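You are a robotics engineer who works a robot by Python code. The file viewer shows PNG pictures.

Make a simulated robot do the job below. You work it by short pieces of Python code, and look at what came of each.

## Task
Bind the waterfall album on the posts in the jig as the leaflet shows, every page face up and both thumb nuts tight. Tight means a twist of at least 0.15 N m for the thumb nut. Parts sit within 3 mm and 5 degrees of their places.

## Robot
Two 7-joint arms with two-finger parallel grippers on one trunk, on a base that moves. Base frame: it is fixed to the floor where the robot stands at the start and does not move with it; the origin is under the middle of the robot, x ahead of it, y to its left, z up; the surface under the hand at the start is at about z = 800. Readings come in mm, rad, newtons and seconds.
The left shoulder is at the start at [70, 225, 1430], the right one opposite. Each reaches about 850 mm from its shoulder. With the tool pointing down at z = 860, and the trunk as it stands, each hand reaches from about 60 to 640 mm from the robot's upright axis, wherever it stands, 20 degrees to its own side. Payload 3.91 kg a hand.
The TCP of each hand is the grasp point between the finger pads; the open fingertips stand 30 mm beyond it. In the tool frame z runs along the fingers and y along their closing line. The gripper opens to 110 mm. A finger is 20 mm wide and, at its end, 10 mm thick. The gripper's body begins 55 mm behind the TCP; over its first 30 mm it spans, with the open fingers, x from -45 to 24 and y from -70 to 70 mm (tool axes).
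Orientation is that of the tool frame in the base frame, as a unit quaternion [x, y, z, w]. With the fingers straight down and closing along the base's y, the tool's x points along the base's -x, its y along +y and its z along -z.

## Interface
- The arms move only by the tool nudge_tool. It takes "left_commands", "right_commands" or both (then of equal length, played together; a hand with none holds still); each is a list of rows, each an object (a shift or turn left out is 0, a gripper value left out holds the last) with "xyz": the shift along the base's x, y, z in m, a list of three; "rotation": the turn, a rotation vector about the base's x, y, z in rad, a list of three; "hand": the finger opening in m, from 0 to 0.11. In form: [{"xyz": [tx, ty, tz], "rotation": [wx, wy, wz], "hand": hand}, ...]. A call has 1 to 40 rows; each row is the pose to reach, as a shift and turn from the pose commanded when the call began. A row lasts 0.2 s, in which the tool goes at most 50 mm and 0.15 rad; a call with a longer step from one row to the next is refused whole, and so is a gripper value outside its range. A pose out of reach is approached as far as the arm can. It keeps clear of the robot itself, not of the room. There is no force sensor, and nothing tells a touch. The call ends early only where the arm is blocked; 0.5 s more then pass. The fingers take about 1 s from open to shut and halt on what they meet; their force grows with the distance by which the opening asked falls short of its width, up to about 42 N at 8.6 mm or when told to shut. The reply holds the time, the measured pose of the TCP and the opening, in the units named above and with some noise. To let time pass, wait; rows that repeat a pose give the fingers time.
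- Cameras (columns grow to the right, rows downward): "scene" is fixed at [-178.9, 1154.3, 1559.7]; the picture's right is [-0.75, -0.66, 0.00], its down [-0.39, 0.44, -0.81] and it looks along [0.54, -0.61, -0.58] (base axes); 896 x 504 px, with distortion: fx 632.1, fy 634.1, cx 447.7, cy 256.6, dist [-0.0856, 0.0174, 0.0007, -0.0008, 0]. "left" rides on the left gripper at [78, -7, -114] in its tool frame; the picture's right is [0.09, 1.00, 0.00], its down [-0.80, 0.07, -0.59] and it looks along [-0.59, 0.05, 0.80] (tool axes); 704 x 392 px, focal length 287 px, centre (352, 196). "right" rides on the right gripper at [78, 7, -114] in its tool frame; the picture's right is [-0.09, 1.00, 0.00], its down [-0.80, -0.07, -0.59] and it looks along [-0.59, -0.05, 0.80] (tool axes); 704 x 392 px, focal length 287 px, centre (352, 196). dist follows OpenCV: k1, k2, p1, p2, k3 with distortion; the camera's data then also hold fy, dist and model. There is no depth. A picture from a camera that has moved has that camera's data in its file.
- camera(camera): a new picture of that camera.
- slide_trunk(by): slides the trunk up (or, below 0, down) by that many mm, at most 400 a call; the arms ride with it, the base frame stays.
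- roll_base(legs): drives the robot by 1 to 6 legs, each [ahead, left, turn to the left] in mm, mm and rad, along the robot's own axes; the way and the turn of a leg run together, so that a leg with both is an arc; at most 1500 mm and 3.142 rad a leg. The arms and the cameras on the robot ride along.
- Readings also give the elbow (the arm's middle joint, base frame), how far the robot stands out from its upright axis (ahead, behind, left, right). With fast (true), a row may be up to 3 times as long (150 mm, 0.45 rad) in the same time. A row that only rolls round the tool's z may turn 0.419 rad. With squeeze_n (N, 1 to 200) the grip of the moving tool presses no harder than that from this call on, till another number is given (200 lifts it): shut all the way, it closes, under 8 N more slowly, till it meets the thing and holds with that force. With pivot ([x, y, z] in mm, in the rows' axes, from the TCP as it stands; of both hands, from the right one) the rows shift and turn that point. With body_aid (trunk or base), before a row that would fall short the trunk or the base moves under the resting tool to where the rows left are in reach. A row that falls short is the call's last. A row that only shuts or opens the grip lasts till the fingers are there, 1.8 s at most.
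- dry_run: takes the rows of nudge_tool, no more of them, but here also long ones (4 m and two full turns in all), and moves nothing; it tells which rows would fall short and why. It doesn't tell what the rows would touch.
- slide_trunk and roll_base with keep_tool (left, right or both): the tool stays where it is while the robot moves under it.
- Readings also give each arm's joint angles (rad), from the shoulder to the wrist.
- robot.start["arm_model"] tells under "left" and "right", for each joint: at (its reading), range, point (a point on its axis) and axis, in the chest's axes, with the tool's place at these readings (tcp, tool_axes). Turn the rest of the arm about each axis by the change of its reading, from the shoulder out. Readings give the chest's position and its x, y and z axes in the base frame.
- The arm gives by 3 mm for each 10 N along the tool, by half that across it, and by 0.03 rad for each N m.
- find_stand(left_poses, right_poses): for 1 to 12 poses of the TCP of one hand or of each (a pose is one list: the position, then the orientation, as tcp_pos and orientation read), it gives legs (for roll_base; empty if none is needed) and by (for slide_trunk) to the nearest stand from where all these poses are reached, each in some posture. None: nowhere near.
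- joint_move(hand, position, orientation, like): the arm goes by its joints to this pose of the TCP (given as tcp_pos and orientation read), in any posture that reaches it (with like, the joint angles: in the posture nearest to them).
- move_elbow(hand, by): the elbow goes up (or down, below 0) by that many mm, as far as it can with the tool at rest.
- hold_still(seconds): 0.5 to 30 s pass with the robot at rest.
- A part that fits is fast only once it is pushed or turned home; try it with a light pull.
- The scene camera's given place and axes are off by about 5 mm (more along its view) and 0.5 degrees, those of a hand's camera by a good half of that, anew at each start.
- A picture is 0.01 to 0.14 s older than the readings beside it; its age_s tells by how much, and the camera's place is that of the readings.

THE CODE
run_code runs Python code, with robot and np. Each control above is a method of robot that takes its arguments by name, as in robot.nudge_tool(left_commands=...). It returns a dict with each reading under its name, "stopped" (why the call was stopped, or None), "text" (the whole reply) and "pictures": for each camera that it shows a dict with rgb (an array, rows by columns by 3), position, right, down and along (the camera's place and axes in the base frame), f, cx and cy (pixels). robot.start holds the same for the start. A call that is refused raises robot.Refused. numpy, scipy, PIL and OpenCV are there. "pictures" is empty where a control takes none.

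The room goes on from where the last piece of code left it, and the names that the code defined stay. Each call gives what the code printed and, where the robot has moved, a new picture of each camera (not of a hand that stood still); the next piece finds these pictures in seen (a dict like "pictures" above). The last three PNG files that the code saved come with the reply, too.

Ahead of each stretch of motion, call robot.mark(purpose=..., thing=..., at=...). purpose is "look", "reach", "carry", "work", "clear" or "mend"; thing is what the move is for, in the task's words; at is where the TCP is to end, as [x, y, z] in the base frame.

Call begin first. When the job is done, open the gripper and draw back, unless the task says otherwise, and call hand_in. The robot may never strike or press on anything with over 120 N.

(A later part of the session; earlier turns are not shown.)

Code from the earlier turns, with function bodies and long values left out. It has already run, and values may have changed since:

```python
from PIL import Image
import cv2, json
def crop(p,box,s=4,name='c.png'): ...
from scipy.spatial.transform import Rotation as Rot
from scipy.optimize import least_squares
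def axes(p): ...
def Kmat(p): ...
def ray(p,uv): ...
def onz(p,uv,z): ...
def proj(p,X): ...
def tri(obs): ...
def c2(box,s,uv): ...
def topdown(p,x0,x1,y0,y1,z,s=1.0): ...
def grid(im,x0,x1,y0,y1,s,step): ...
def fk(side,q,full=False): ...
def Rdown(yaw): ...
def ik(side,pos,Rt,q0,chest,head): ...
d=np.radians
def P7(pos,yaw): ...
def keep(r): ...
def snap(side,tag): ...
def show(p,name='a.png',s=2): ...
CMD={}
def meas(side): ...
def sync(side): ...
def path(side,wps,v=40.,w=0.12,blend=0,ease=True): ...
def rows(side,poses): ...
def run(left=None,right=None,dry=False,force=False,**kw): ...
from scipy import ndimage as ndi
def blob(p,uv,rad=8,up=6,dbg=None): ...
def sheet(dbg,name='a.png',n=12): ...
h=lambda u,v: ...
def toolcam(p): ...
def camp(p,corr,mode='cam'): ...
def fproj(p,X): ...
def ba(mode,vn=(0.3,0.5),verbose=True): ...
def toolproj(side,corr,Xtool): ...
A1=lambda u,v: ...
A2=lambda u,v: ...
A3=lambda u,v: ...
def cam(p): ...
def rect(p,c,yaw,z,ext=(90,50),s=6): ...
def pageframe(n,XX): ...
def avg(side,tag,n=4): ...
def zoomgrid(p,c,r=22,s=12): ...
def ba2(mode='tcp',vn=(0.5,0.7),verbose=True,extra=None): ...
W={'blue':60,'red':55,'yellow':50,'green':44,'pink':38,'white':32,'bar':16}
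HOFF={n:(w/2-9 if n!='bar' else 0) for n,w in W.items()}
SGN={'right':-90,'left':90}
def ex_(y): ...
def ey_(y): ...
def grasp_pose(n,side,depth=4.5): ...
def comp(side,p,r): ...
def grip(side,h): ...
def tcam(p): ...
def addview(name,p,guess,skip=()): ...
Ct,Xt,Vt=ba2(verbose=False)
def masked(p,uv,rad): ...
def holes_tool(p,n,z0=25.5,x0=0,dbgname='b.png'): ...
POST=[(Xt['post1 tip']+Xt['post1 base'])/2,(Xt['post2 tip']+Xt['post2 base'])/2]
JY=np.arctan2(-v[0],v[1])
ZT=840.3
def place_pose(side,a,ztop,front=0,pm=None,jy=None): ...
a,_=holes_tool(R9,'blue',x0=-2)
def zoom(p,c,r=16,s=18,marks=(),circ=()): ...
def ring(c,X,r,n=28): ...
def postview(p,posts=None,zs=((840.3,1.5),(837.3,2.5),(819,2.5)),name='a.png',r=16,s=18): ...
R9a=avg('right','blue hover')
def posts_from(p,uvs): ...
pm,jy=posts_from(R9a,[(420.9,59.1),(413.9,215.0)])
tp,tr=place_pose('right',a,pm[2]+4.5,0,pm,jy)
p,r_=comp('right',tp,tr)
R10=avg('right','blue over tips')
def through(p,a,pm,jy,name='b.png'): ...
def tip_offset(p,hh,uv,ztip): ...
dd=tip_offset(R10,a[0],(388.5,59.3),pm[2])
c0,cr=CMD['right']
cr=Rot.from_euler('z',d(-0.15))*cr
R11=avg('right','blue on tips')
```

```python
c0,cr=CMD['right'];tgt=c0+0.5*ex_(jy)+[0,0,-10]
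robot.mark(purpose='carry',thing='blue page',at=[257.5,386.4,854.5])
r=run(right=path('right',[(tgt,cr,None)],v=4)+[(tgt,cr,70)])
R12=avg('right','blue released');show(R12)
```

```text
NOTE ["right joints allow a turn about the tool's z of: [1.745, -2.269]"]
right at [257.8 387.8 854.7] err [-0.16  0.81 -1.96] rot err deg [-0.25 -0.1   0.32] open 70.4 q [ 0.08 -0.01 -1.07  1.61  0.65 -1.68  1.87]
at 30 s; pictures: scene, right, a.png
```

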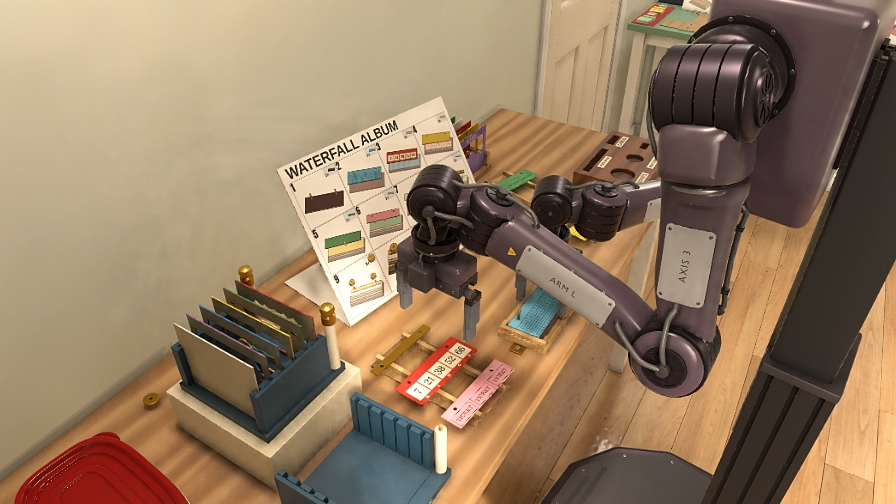

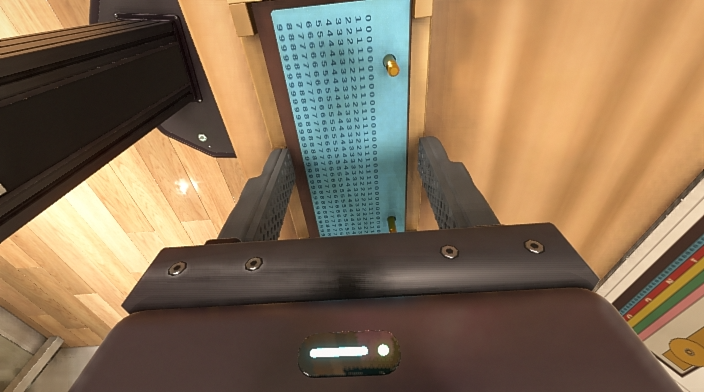

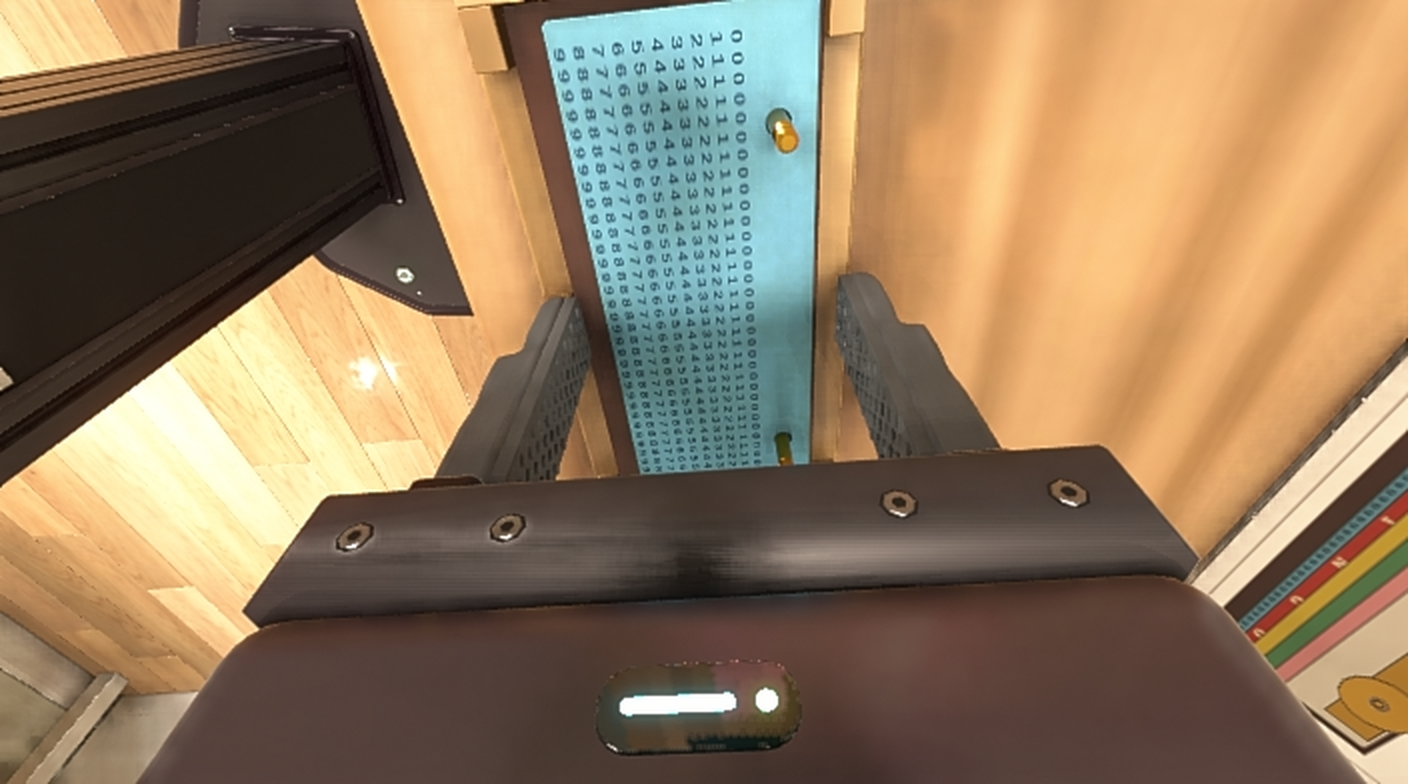

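```python
c=cam(R12);e=onz(c,[h(543,22),h(821,40)],820.8);print('blue width at seat height',abs((e[0]-e[1])@ex_(jy)))
OFF={'right':(np.array([0.1,-0.3,-2.3]),Rot.from_rotvec(d([-0.12,-0.1,0.38]))),'left':(np.zeros(3),Rot.identity())}
def cmdof(side,p,r): return np.array(p)-OFF[side][0],OFF[side][1].inv()*r
# posts as the right arm's commands see them
pc=np.array([257.9,387.0,0])+OFF['right'][0]+Rdown(jy+d(-90.1)).apply(a.mean(0));print(pc)
PMs={'right':np.array([pc[0],pc[1],840.3]),'left':np.array([279.3,388.6,840.3])};JYs={'right':d(9.95),'left':d(9.95)}
def grasp_pose(n,side,depth=4.8,x0=4):
    c,yw=pageframe(n,Xt);Rt=Rdown(yw+d(SGN[side]));p=c-HOFF[n]*ex_(yw)-Rt.apply([x0,0,0]);p[2]=c[2]-depth+30
    return p,Rt
def to_grasp(n,side,lift=None,v=32,hand=None):
    gp,gr=grasp_pose(n,side);p,r_=cmdof(side,gp,gr);c0=CMD[side][0];hd=hand or W[n]+16
    w=[]
    if lift: w.append(([c0[0],c0[1],lift],None,None))
    w+=[(p+[0,0,48],r_,hd),(p+[0,0,16],r_,hd)]
    pp=path(side,w,v=v,blend=0.6,ease=True)
    return pp+[(p+[0,0,6],r_,hd),(p,r_,hd)],gp
pr,gpr=to_grasp('yellow','right',lift=897,hand=66);pl_,gpl=to_grasp('red','left',v=14)
print(len(pr),len(pl_),gpr,gpl)
pl_=[(CMD['left'][0],CMD['left'][1],W['red']+16)]*max(0,len(pr)-len(pl_))+pl_
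robot.mark(purpose='reach',thing='red page',at=list(map(float,gpl)))
r=run(left=pl_,right=pr)
L5=avg('left','at red');R13=avg('right','at yellow')
aL,_=holes_tool(L5,'red',x0=4,dbgname='a.png');aR,_=holes_tool(R13,'yellow',x0=4)
```

```text
blue width at seat height 59.87551614931709
[278.94 388.6  -28.35]
17 11 [332.48  61.41 841.39] [299.14 623.53 841.48]
NOTE ["left joints allow a turn about the tool's z of: [5.236, -2.618]", "right joints allow a turn about the tool's z of: [2.443, -4.712]"]
left at [298.6 623.6 839.4] err [-0.54  0.07 -2.08] rot err deg [-0.08  0.08 -0.16] open 71.1 q [-0.24 -0.02  0.17  1.85  0.42 -1.62  1.02]
right at [334.9  61.3 841.9] err [ 2.52 -0.41 -1.79] rot err deg [-0.11  0.06  0.38] open 70.4 q [-0.22  0.06 -0.1   1.84  0.73 -1.63  1.07]
holes px [317.47  47.16 314.36 222.58] tool [ 52.17 -18.65  23.95 -47.83 -18.43  23.95] mid [  2.17 -18.54  23.95] turn deg -0.12594597001556854
holes px [377.92  49.64 383.31 221.76] tool [ 55.22  14.91  24.9  -44.78  14.94  24.9 ] mid [ 5.22 14.93 24.9 ] turn deg -0.0192909186870133
at 35 s; pictures: scene, right, left, a.png, b.png
```

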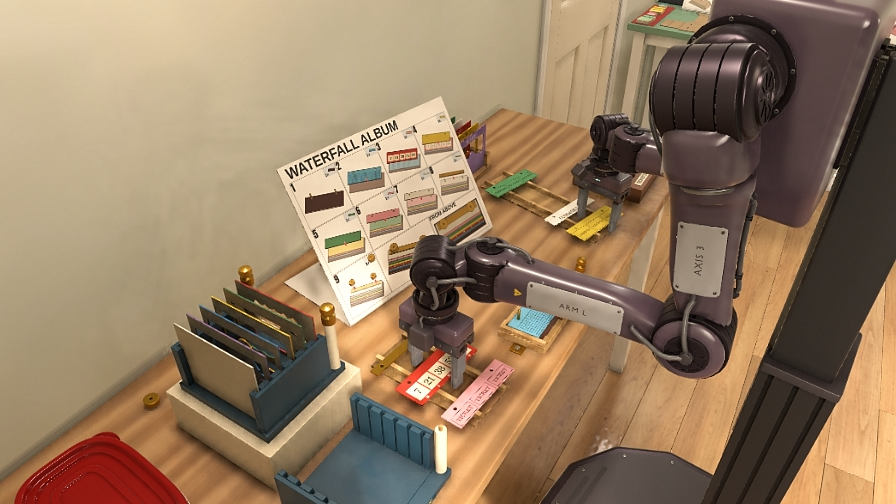

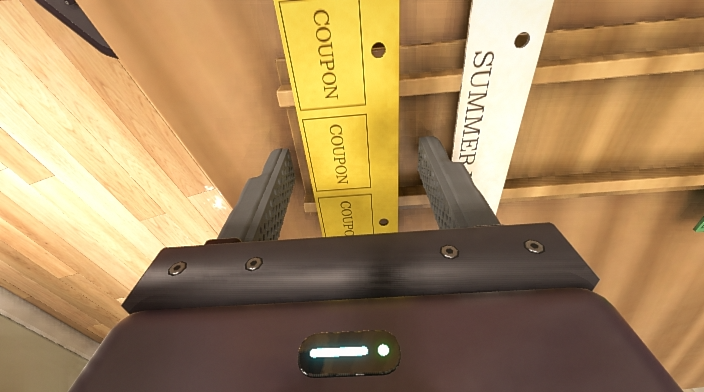

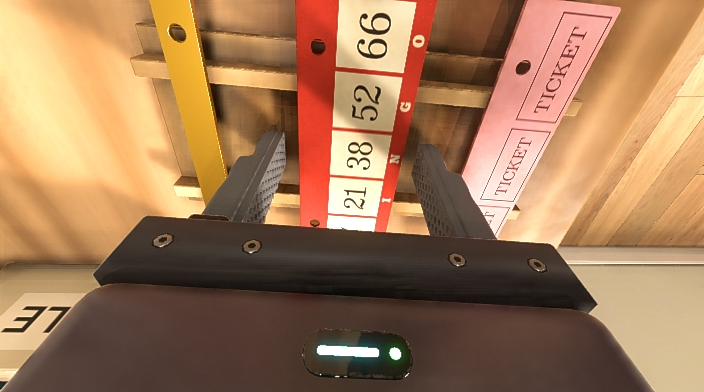

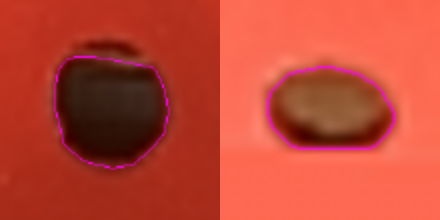

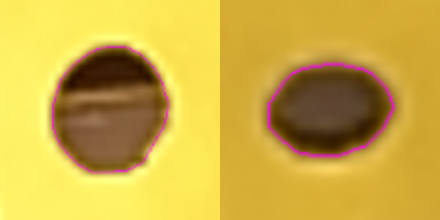

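```python
robot.mark(purpose='reach',thing='red page',at=list(map(float,gpl)))
r=run(left=grip('left',0),right=grip('right',0),squeeze_n=15)
L6=avg('left','red gripped');R14=avg('right','yellow gripped')
aL,_=holes_tool(L6,'red',x0=2,z0=24,dbgname='a.png');aR,_=holes_tool(R14,'yellow',x0=5)
```

```text
NOTE ["left joints allow a turn about the tool's z of: [5.236, -2.618]", "right joints allow a turn about the tool's z of: [2.443, -4.712]"]
left at [298.9 622.6 840.3] err [-0.24 -0.93 -1.18] rot err deg [ 0.07  0.25 -0.16] open 54.3 q [-0.24 -0.02  0.16  1.85  0.42 -1.62  1.02]
right at [333.   60.1 842.4] err [ 0.62 -1.61 -1.29] rot err deg [-0.2  -0.02  0.38] open 49.3 q [-0.22  0.07 -0.11  1.84  0.73 -1.63  1.07]
holes px [317.52  48.41 314.41 223.02] tool [ 51.67 -18.63  24.1  -48.33 -18.4   24.1 ] mid [  1.67 -18.52  24.1 ] turn deg -0.1288098198949913
holes px [380.    49.6  384.92 221.4 ] tool [ 55.09  15.84  25.3  -44.91  16.01  25.3 ] mid [ 5.09 15.93 25.3 ] turn deg -0.09852175880832559
at 37 s; pictures: scene, right, left, a.png, b.png
```

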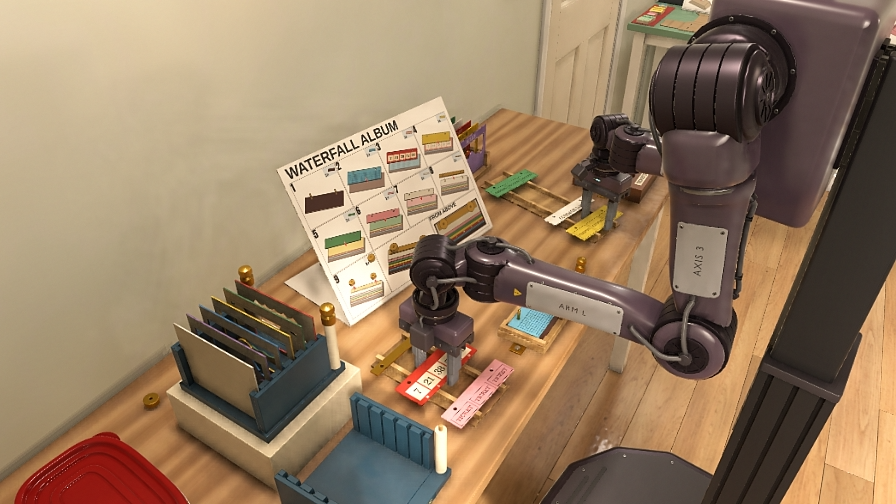

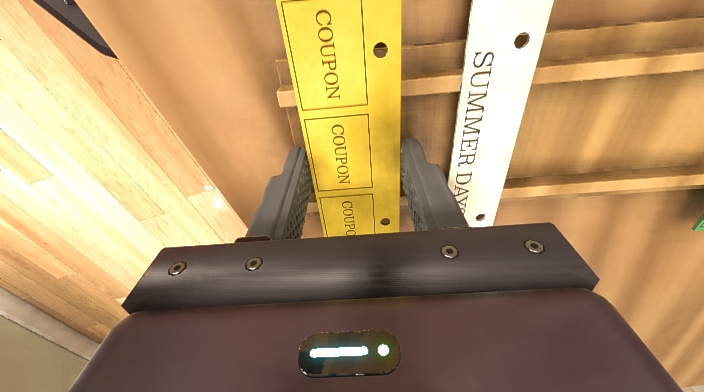

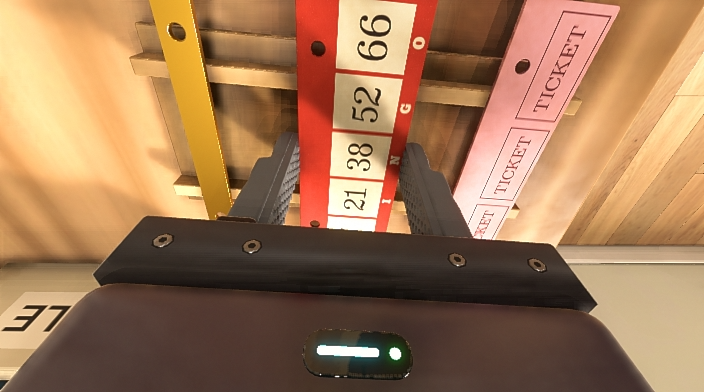

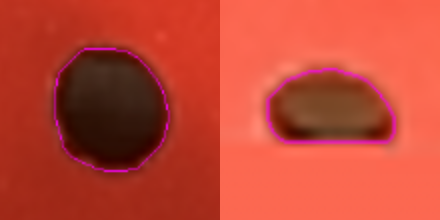

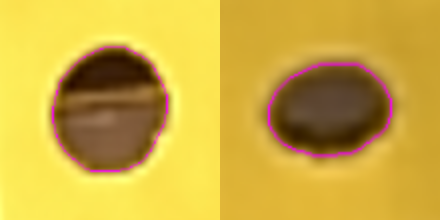

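```python
OFF['left']=(np.array([-0.4,-0.5,-1.6]),Rot.from_rotvec(d([0,0.15,-0.16])))
aL=np.array([[51.6,-18.6,23.7],[-48.4,-18.45,23.7]])
def carry_path(side,a,above=5.5,via=(),v=32,lift=42):
    tp,tr=place_pose(side,a,840.3+above,0,PMs[side],JYs[side]);p,r_=cmdof(side,tp,tr);c0=CMD[side][0]
    dirn=(c0-p)*[1,1,0];dirn/=np.linalg.norm(dirn)
    w=[(c0+[0,0,lift],None,None)]+[(x,None,None) for x in via]+[(p+20*dirn+[0,0,20],r_,None),(p+[0,0,7],r_,None)]
    pp=[(c0+[0,0,5],CMD[side][1],None)]+path(side,w,v=v,blend=0.7)+[(p+[0,0,2],r_,None),(p,r_,None)]
    return pp,tp
pp,tp=carry_path('left',aL);print(tp,len(pp))
robot.mark(purpose='carry',thing='red page',at=list(map(float,tp)))
r=run(left=pp)
L7=avg('left','red over tips');show(L7);through(L7,aL,PMs['left'],JYs['left'])
```

```text
[260.77 387.   869.5 ] 14
NOTE ["left joints allow a turn about the tool's z of: [2.094, -1.571]"]
left at [261.9 387.8 870.3] err [ 0.73  0.3  -0.8 ] rot err deg [ 0.07  0.24 -0.05] open 54.3 q [-0.18  0.26 -0.72  1.98  0.55 -1.7   1.9 ]
hole px [317.5   48.75] tip predicted [321.91  44.85] tip if centred [318.91  46.23]
hole px [314.27 223.51] tip predicted [317.08 216.3 ] tip if centred [315.34 216.96]
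at 40 s; pictures: scene, left, a.png, b.png
```

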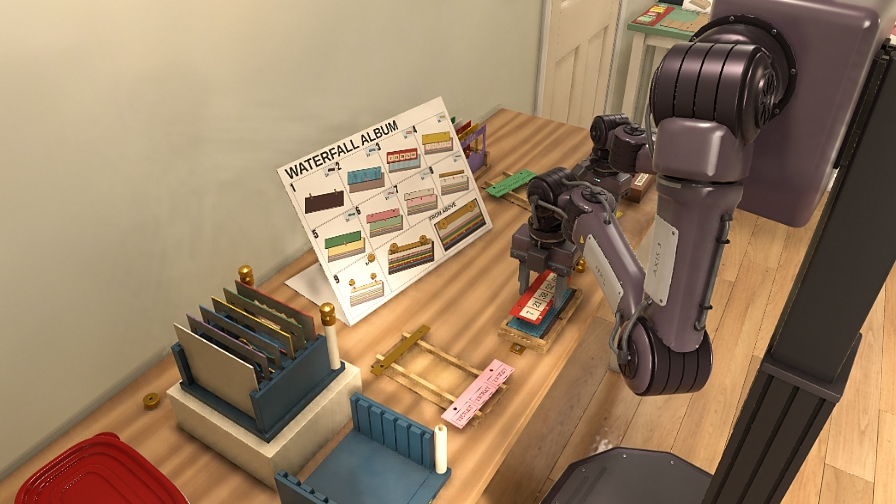

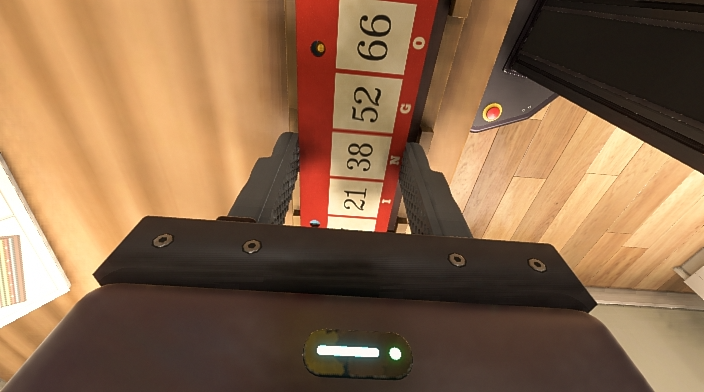

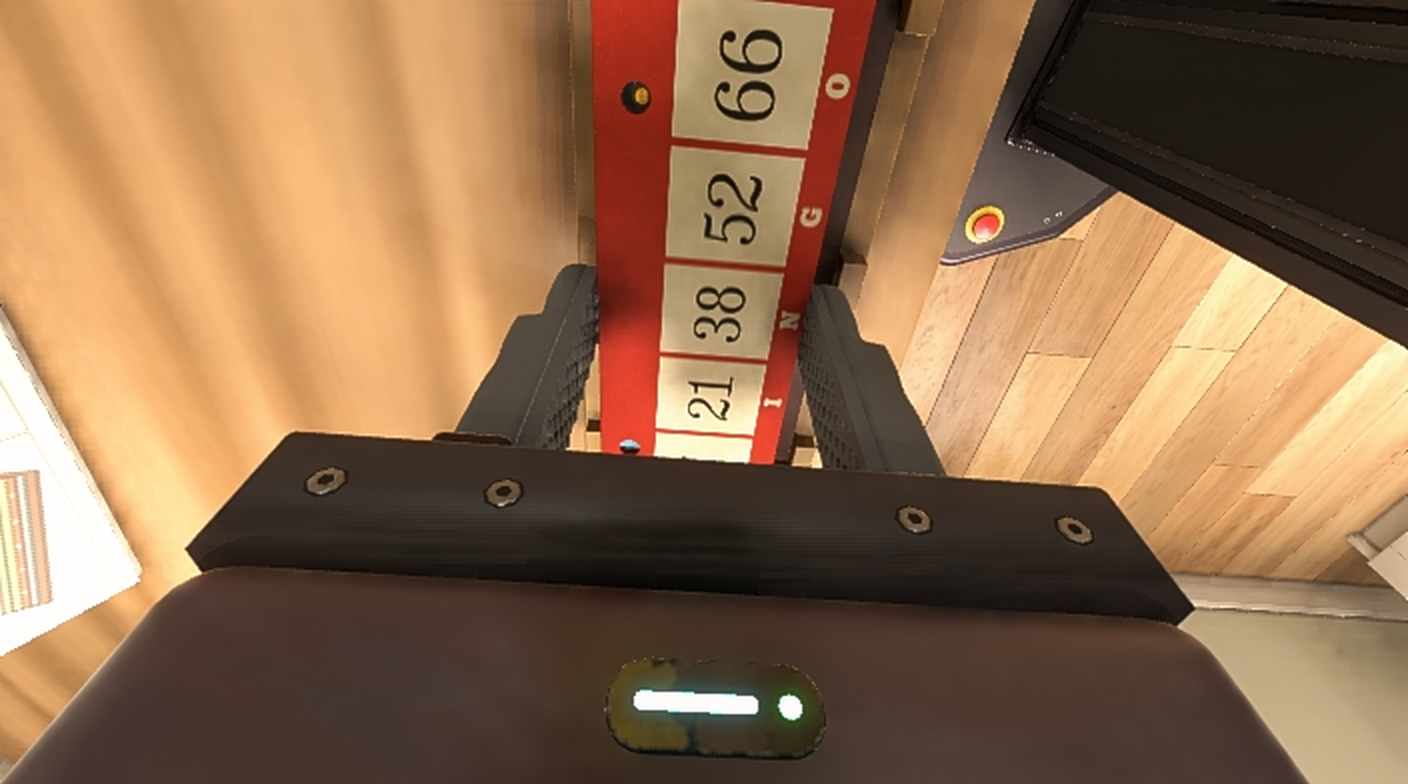

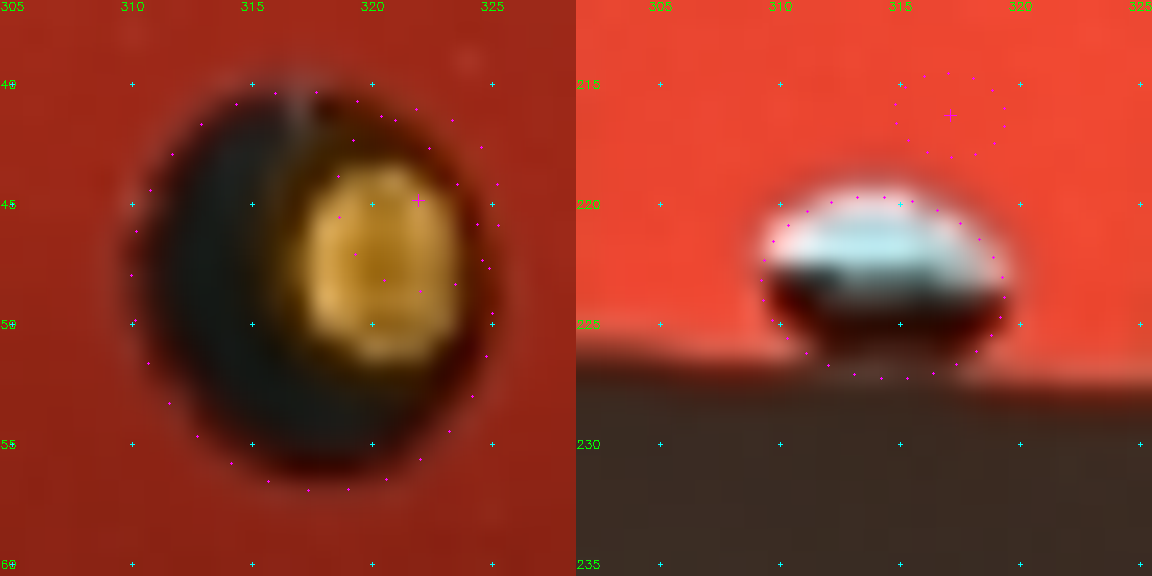

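```python
dd=tip_offset(L7,aL[0],(320.6,47.5),840.3)*0.8
c0,cr=CMD['left']
robot.mark(purpose='carry',thing='red page',at=list(map(float,meas('left')[0]+dd+[0,0,-8.5])))
r=run(left=[(c0+dd+[0,0,-z],cr,None) for z in (1,3,5.5,8.5)])
L8=avg('left','red on tips');through(L8,aL,PMs['left'],JYs['left'])
```

```text
shift [-0.83  0.31] page above tip 6.197097797853644
NOTE ["left joints allow a turn about the tool's z of: [2.094, -1.571]"]
left at [260.4 387.3 861.7] err [-0.11 -0.45 -0.9 ] rot err deg [ 0.07  0.24 -0.05] open 54.3 q [-0.19  0.24 -0.71  1.96  0.55 -1.68  1.89]
hole px [317.5   48.75] tip predicted [316.36  48.6 ] tip if centred [316.92  49.78]
hole px [314.27 223.51] tip predicted [313.17 225.37] tip if centred [313.87 225.93]
at 41 s; pictures: scene, left, b.png
```

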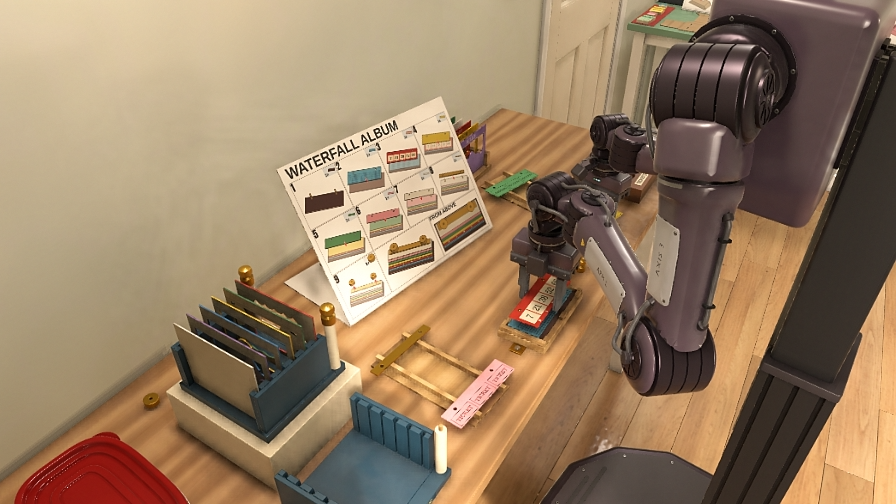

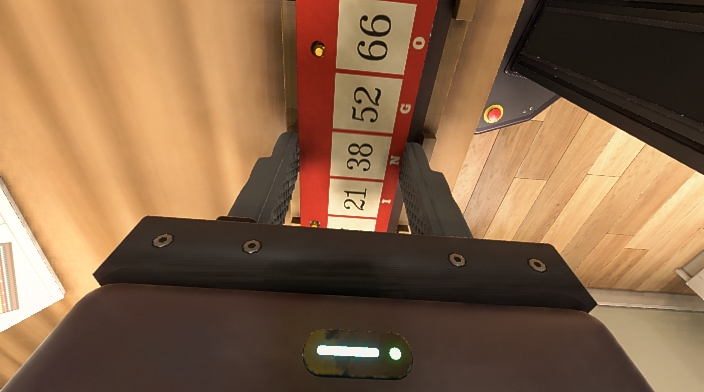

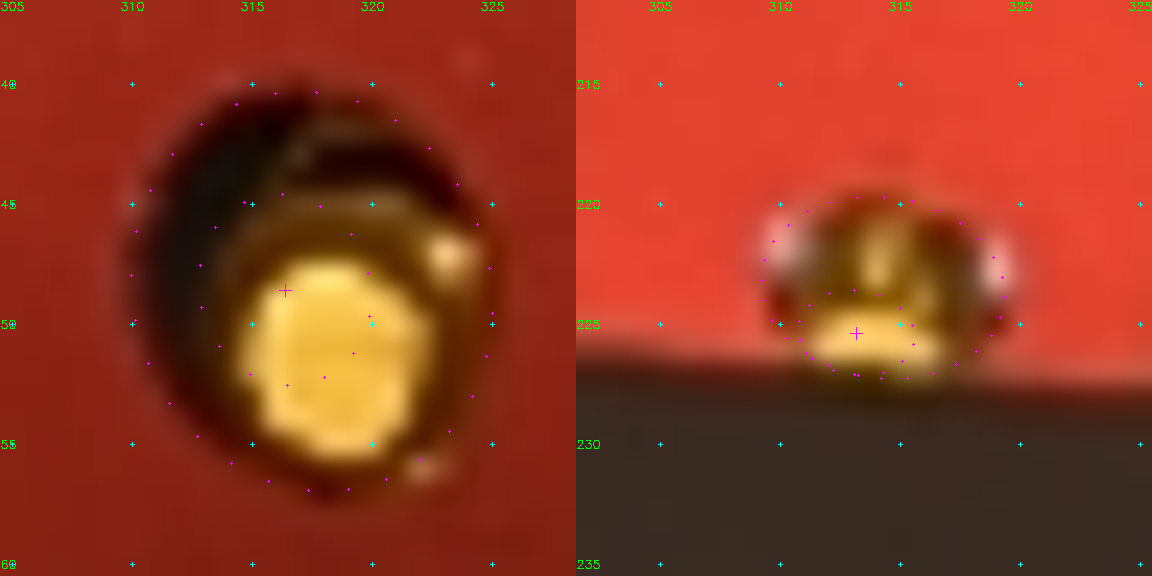

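```python
res=-0.35*ex_(JY)+0.4*ey_(JY)
PMs['left']=PMs['left']+dd+res;JYs['left']=d(9.75)
c0,cr=CMD['left'];tgt=c0+res+[0,0,-7.5]
robot.mark(purpose='carry',thing='red page',at=[260,387.6,854])
r=run(left=path('left',[(tgt,cr,None)],v=4)+[(tgt,cr,63)])
L9=avg('left','red released');show(L9)
def width_z(p,n,uvs,z0):
    c=cam(p);e=onz(c,uvs,z0);w=abs((e[0]-e[1])@ex_(JY));zc=c['position'][2];return zc+(z0-zc)*W[n]/w
```

```text
NOTE ["left joints allow a turn about the tool's z of: [2.443, -1.571]"]
left at [260.4 387.  853.4] err [ 0.31 -1.08 -1.7 ] rot err deg [ 0.15  0.33 -0.05] open 62.9 q [-0.2   0.23 -0.71  1.94  0.55 -1.65  1.88]
at 43 s; pictures: scene, left, a.png
```

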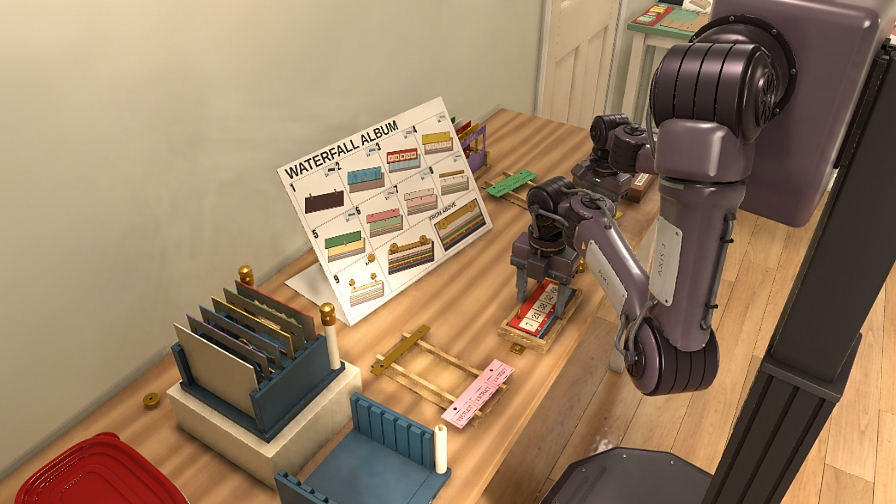

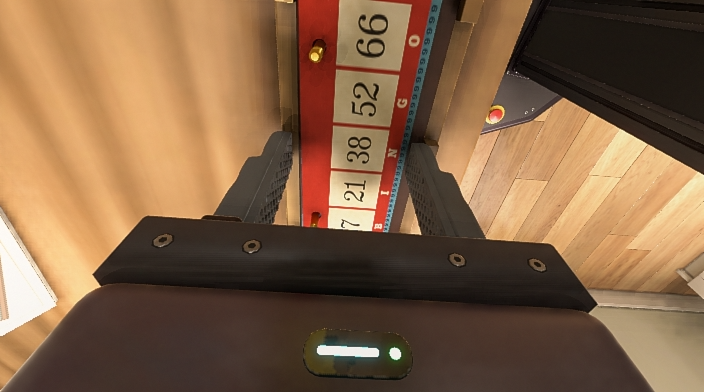

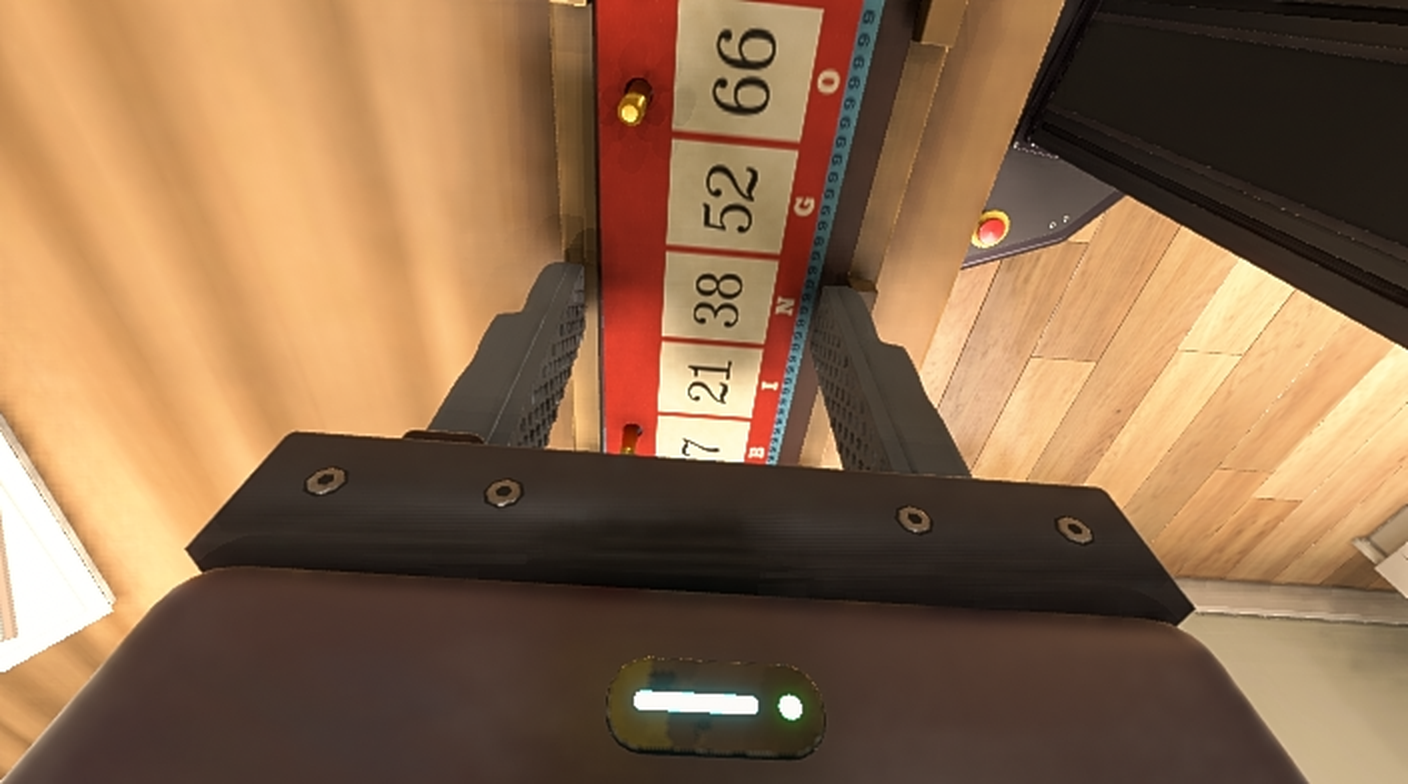

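```python
def page_fit(p_held,p_now,n,a,dz0=7,xr=(-40,62)):
    """6-dof shift of the page (tool frame) between held and released pictures, from its print"""
    side=p_held['side'];sg=1 if side=='right' else -1;tc=tcam(p_held);m=a.mean(0)
    xs=np.arange(xr[0],xr[1],0.6);ys=np.arange(-(W[n]-9)+2.5,-5,0.6)*sg
    Xg,Yg=np.meshgrid(xs,ys);P=np.stack([Xg,Yg,0*Xg],-1)
    def samp(p,x,blur):
        g=p['_g'][blur];Q=Rot.from_rotvec(x[3:]/100).apply(P.reshape(-1,3))+m+x[:3]
        uv=fproj(tc,Q);v=ndi.map_coordinates(g,[uv[:,1],uv[:,0]],order=1,mode='nearest').reshape(Xg.shape)
        v=v-ndi.gaussian_filter(v,10);return (v/ (np.sqrt(ndi.gaussian_filter(v*v,14))+3)).ravel()
    for p in (p_held,p_now):
        g=p['rgb'].astype('f4').mean(2);p['_g']={b:ndi.gaussian_filter(g,b) for b in (2.0,0.8)}
    best=None
    for dz in (dz0-2.5,dz0,dz0+2.5):
        x=np.array([0,0,dz,0,0,0.])
        for b in (2.0,0.8):
            t=samp(p_held,np.zeros(6),b);s=least_squares(lambda x:samp(p_now,x,b)-t,x,diff_step=None,x_scale=1,loss='soft_l1',jac='3-point');x=s.x
        if best is None or s.cost<best[0]: best=(s.cost,x)
    x=best[1];Rt=Rot.from_quat(p_now['quat']);H=p_now['tcp']+Rt.apply(m+x[:3])
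    print(n,'moved in tool',x[:3],'tilt deg',np.degrees(x[3:]/100),'hole mid at',H,'cost',round(best[0]/Xg.size,3))
    return x,H
page_fit(R11,R12,'blue',a);page_fit(L8,L9,'red',aL);
```

```text
blue moved in tool [-0.04 -0.14  9.12] tilt deg [ 0.41  0.1  -0.08] hole mid at [278.72 389.53 819.59] cost 0.024
red moved in tool [-0.57 -0.17  9.16] tilt deg [ 0.01  0.07 -0.14] hole mid at [278.89 389.31 820.49] cost 0.01
at 43 s; pictures: none, as the robot has not moved
```

```python
pl_,gpl=to_grasp('pink','left',lift=892,hand=W['pink']+16,v=34)
pr,tp=carry_path('right',aR,v=32)
print(len(pl_),len(pr))
pr=[(CMD['right'][0],CMD['right'][1],None)]*1+pr
print('closest y gap',min(l[0][1]-r_[0][1] for l,r_ in zip(pl_+[pl_[-1]]*10,pr)))
robot.mark(purpose='carry',thing='yellow page',at=list(map(float,tp)))
r=run(left=pl_,right=pr)
L10=avg('left','at pink');aL,_=holes_tool(L10,'pink',x0=4,dbgname='a.png')
R15=avg('right','yellow over tips');through(R15,aR,PMs['right'],JYs['right'])
```

```text
13 17
closest y gap 235.99254303018216
NOTE ["left joints allow a turn about the tool's z of: [0.873, -2.793]", "right joints allow a turn about the tool's z of: [1.571, -2.094]"]
left at [217.4 617.9 842. ] err [-0.86  0.74 -1.05] rot err deg [-0.08  0.07  0.22] open 54.3 q [-0.48 -0.11  0.18  2.05  0.55 -1.55  0.85]
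right at [264.9 381.6 872. ] err [ 0.88  0.43 -1.4 ] rot err deg [-0.18 -0.35  0.18] open 49.3 q [ 0.11  0.01 -1.07  1.66  0.68 -1.73  1.85]
holes px [340.78  46.82 328.8  220.85] tool [ 52.94  -8.82  25.71 -47.05  -9.46  25.71] mid [ 2.95 -9.14 25.71] turn deg 0.36437727788447827
hole px [380.   49.6] tip predicted [376.25  48.51] tip if centred [378.87  47.08]
hole px [384.92 221.4 ] tip predicted [382.69 215.47] tip if centred [383.99 214.83]
at 48 s; pictures: scene, right, left, a.png, b.png
```

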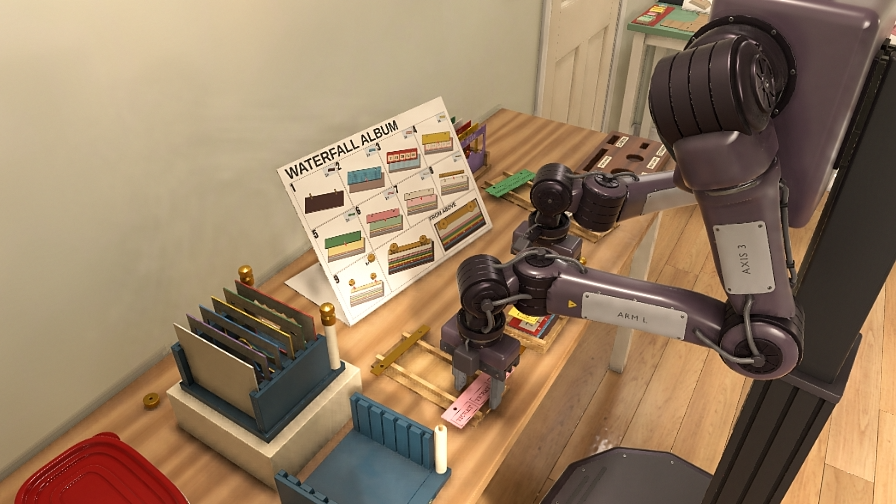

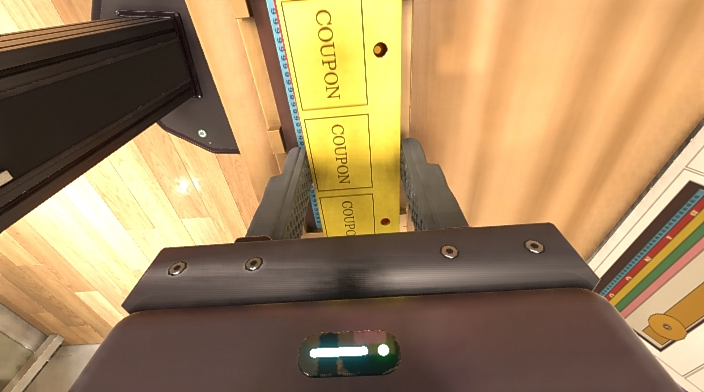

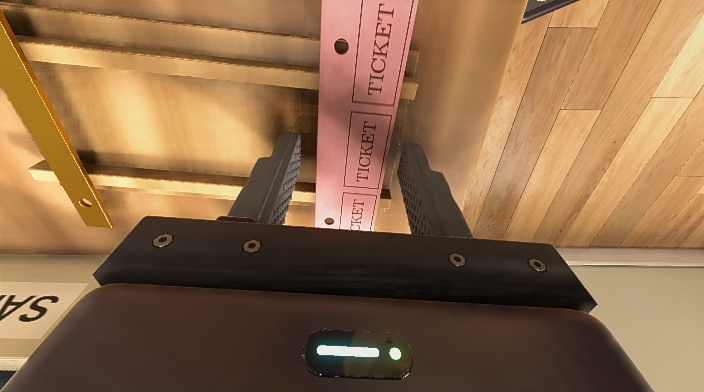

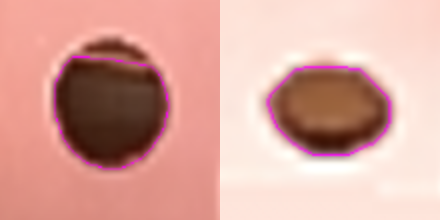

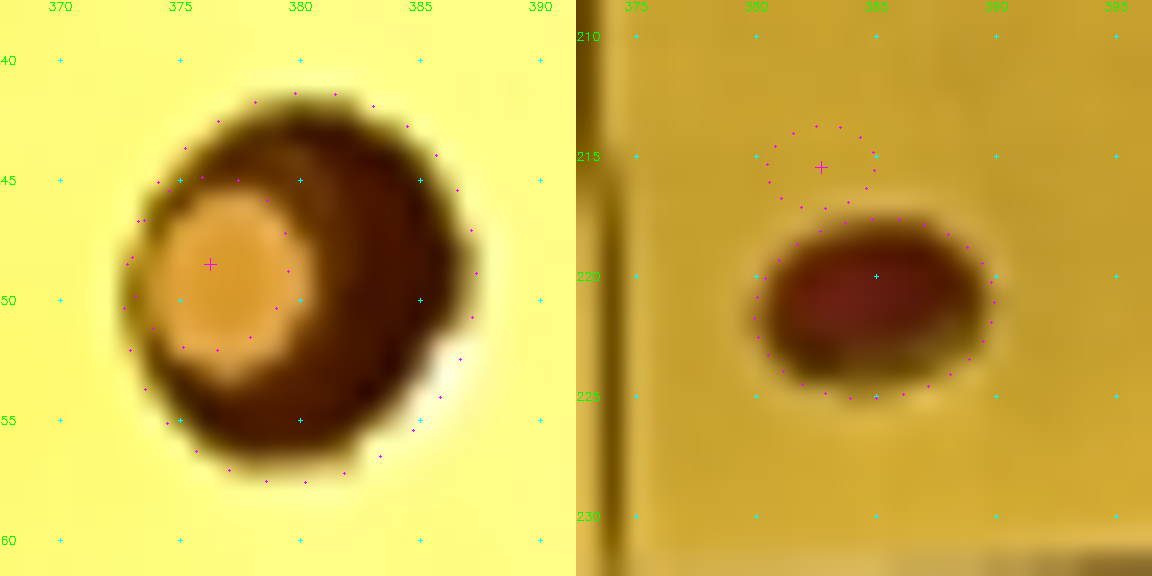

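```python
def lower(side,p,a,uv,ztcp,name,gain=0.65):
    dd=tip_offset(p,a[0],uv,840.3)*gain
    c0,cr=CMD[side];zt=ztcp-OFF[side][0][2];D=c0[2]-zt
    zs=[z for z in (1,3,5.5,8.5,12,16,20) if z<D-1.5]+[D]
    robot.mark(purpose='carry',thing=name,at=list(map(float,c0+dd+OFF[side][0]-[0,0,D])))
    run(**{side:[(c0+dd+[0,0,-z],cr,None) for z in zs]})
    return dd
dd=lower('right',R15,aR,(377.0,49.3),853.3,'yellow page')
R16=avg('right','yellow down');through(R16,aR,PMs['right'],JYs['right']);page_fit(R15,R16,'yellow',aR,dz0=0);
```

```text
shift [-0.7  -0.98] page above tip 6.372441211087448
NOTE ["right joints allow a turn about the tool's z of: [1.745, -2.269]"]
right at [263.1 380.8 855.4] err [-0.46  0.27 -0.2 ] rot err deg [ 0.08 -0.57  0.26] open 49.3 q [ 0.08  0.   -1.06  1.62  0.68 -1.67  1.83]
hole px [380.   49.6] tip predicted [383.83  54.08] tip if centred [381.95  53.98]
hole px [384.92 221.4 ] tip predicted [388.08 232.37] tip if centred [386.48 232.35]
yellow moved in tool [ 0.06 -0.19 -3.15] tilt deg [-4.3   0.07 -0.01] hole mid at [277.92 388.61 833.4 ] cost 0.022
at 49 s; pictures: scene, right, b.png
```

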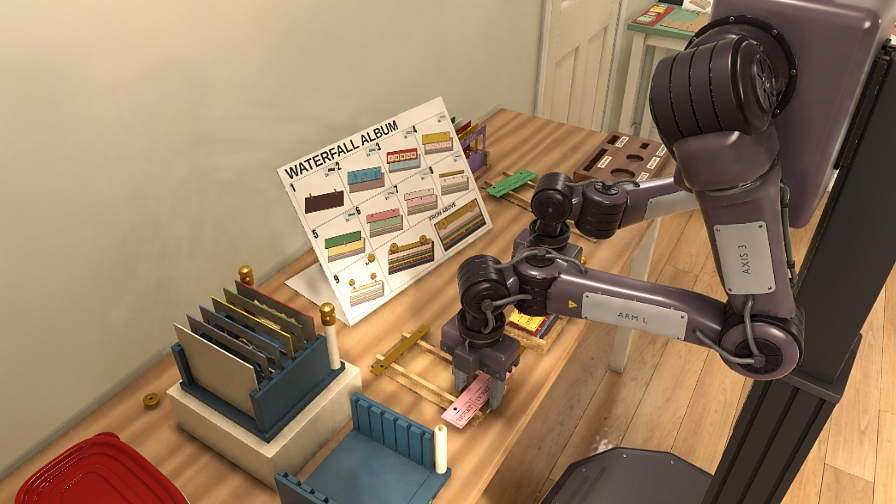

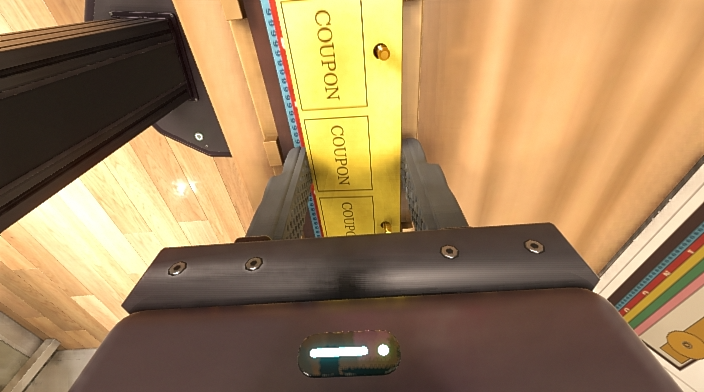

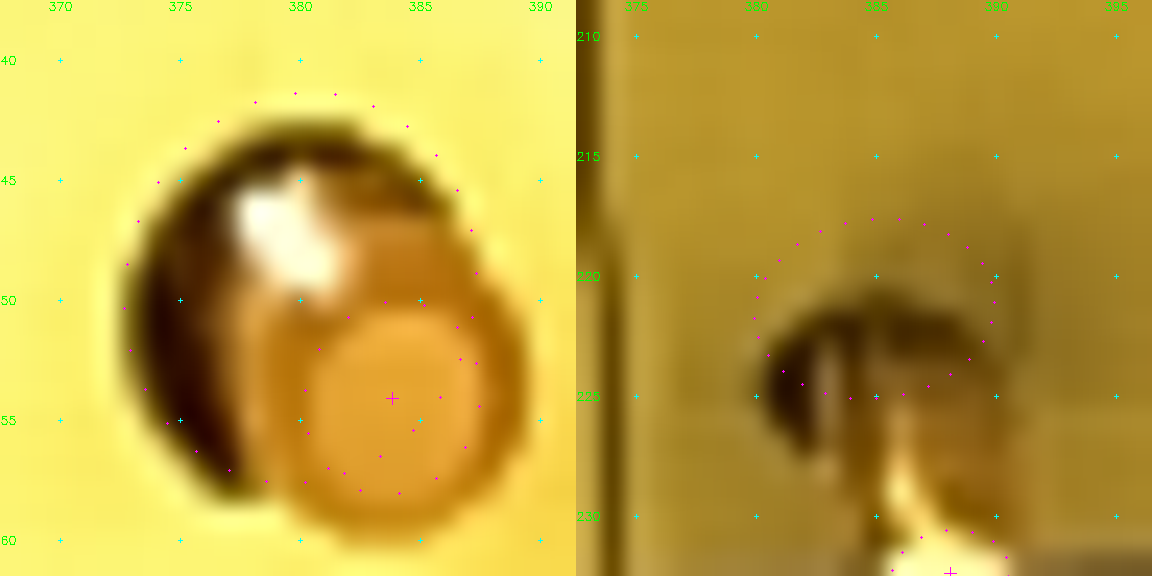

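```python
c0,cr=CMD['right'];sh=0.95*ex_(JY)
robot.mark(purpose='mend',thing='yellow page',at=[264.1,381,853.3])
r=run(right=[(c0+sh*.7+[0,0,2],cr,None),(c0+sh+[0,0,1.2],cr,None),(c0+sh+[0,0,0],cr,None)])
R17=avg('right','yellow down');through(R17,aR,PMs['right'],JYs['right']);page_fit(R15,R17,'yellow',aR,dz0=-2);
```

```text
NOTE ["right joints allow a turn about the tool's z of: [1.745, -2.269]"]
right at [265.  379.6 853.8] err [ 0.5  -1.09 -1.8 ] rot err deg [-0.36 -0.2   0.18] open 48.9 q [ 0.08 -0.   -1.05  1.61  0.67 -1.68  1.83]
hole px [380.   49.6] tip predicted [380.15  51.07] tip if centred [382.4   54.98]
hole px [384.92 221.4 ] tip predicted [385.82 232.25] tip if centred [386.72 234.  ]
yellow moved in tool [-0.   -0.16 -3.84] tilt deg [-5.09  1.64 -0.05] hole mid at [279.72 387.17 832.34] cost 0.022
at 50 s; pictures: scene, b.png
```

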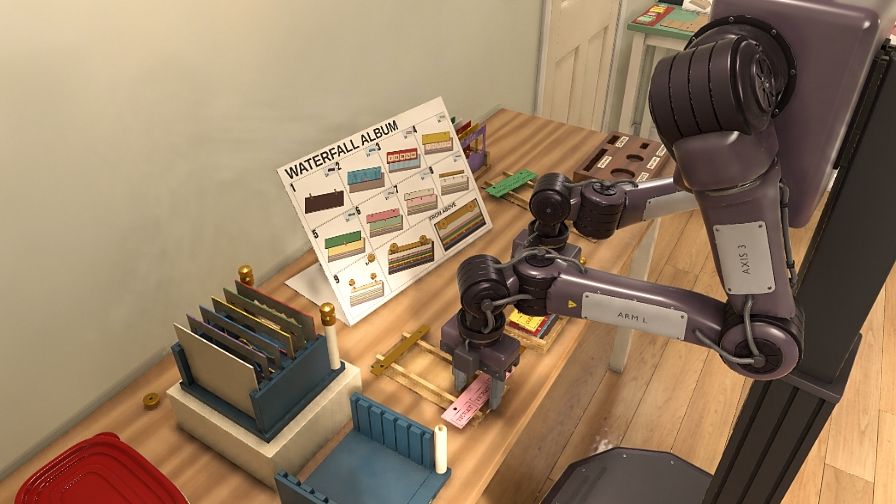

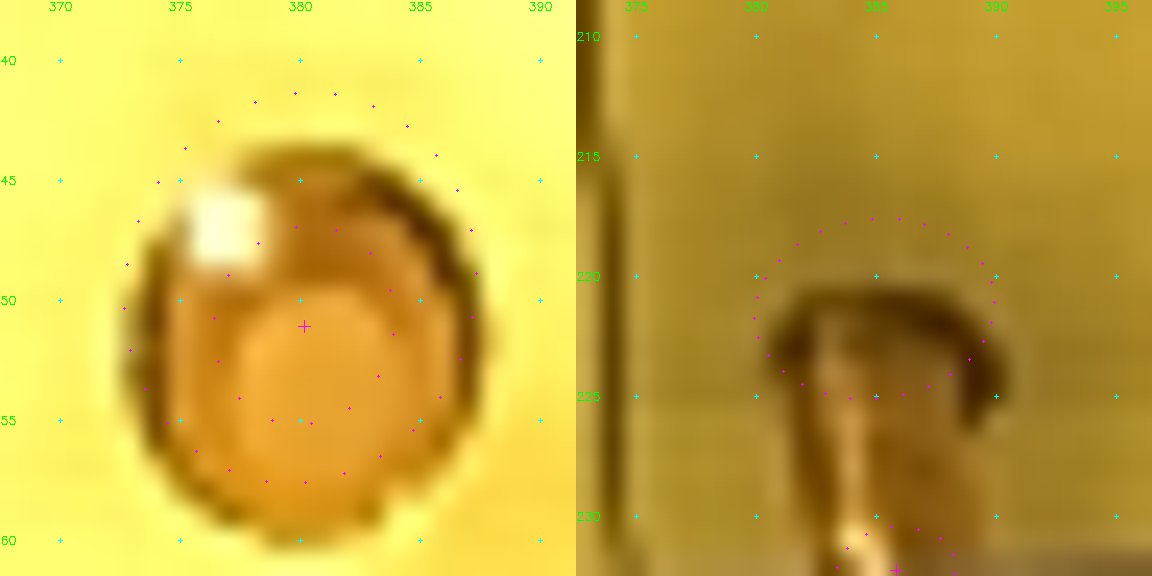

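```python
c0,cr=CMD['right'];sh=-0.3*ex_(JY)+0.4*ey_(JY)
robot.mark(purpose='carry',thing='yellow page',at=[264,381.3,853.3])
r=run(right=[(c0+sh,cr,None),(c0+sh,cr,58)])
R18=avg('right','yellow released');show(R18);page_fit(R15,R18,'yellow',aR,dz0=6);
Image.fromarray(np.hstack([zoom(R18,(380,52)),zoom(R18,(385,222))])).save('b.png')
```

```text
NOTE ["right joints allow a turn about the tool's z of: [1.745, -2.269]"]
right at [265.1 379.2 853.3] err [ 0.96 -1.83 -2.3 ] rot err deg [-0.37 -0.04  0.18] open 57.9 q [ 0.08 -0.01 -1.05  1.61  0.67 -1.67  1.83]
yellow moved in tool [ 0.43 -0.01  4.64] tilt deg [-0.06  0.03 -0.15] hole mid at [279.83 387.18 823.31] cost 0.027
at 51 s; pictures: scene, right, a.png, b.png
```

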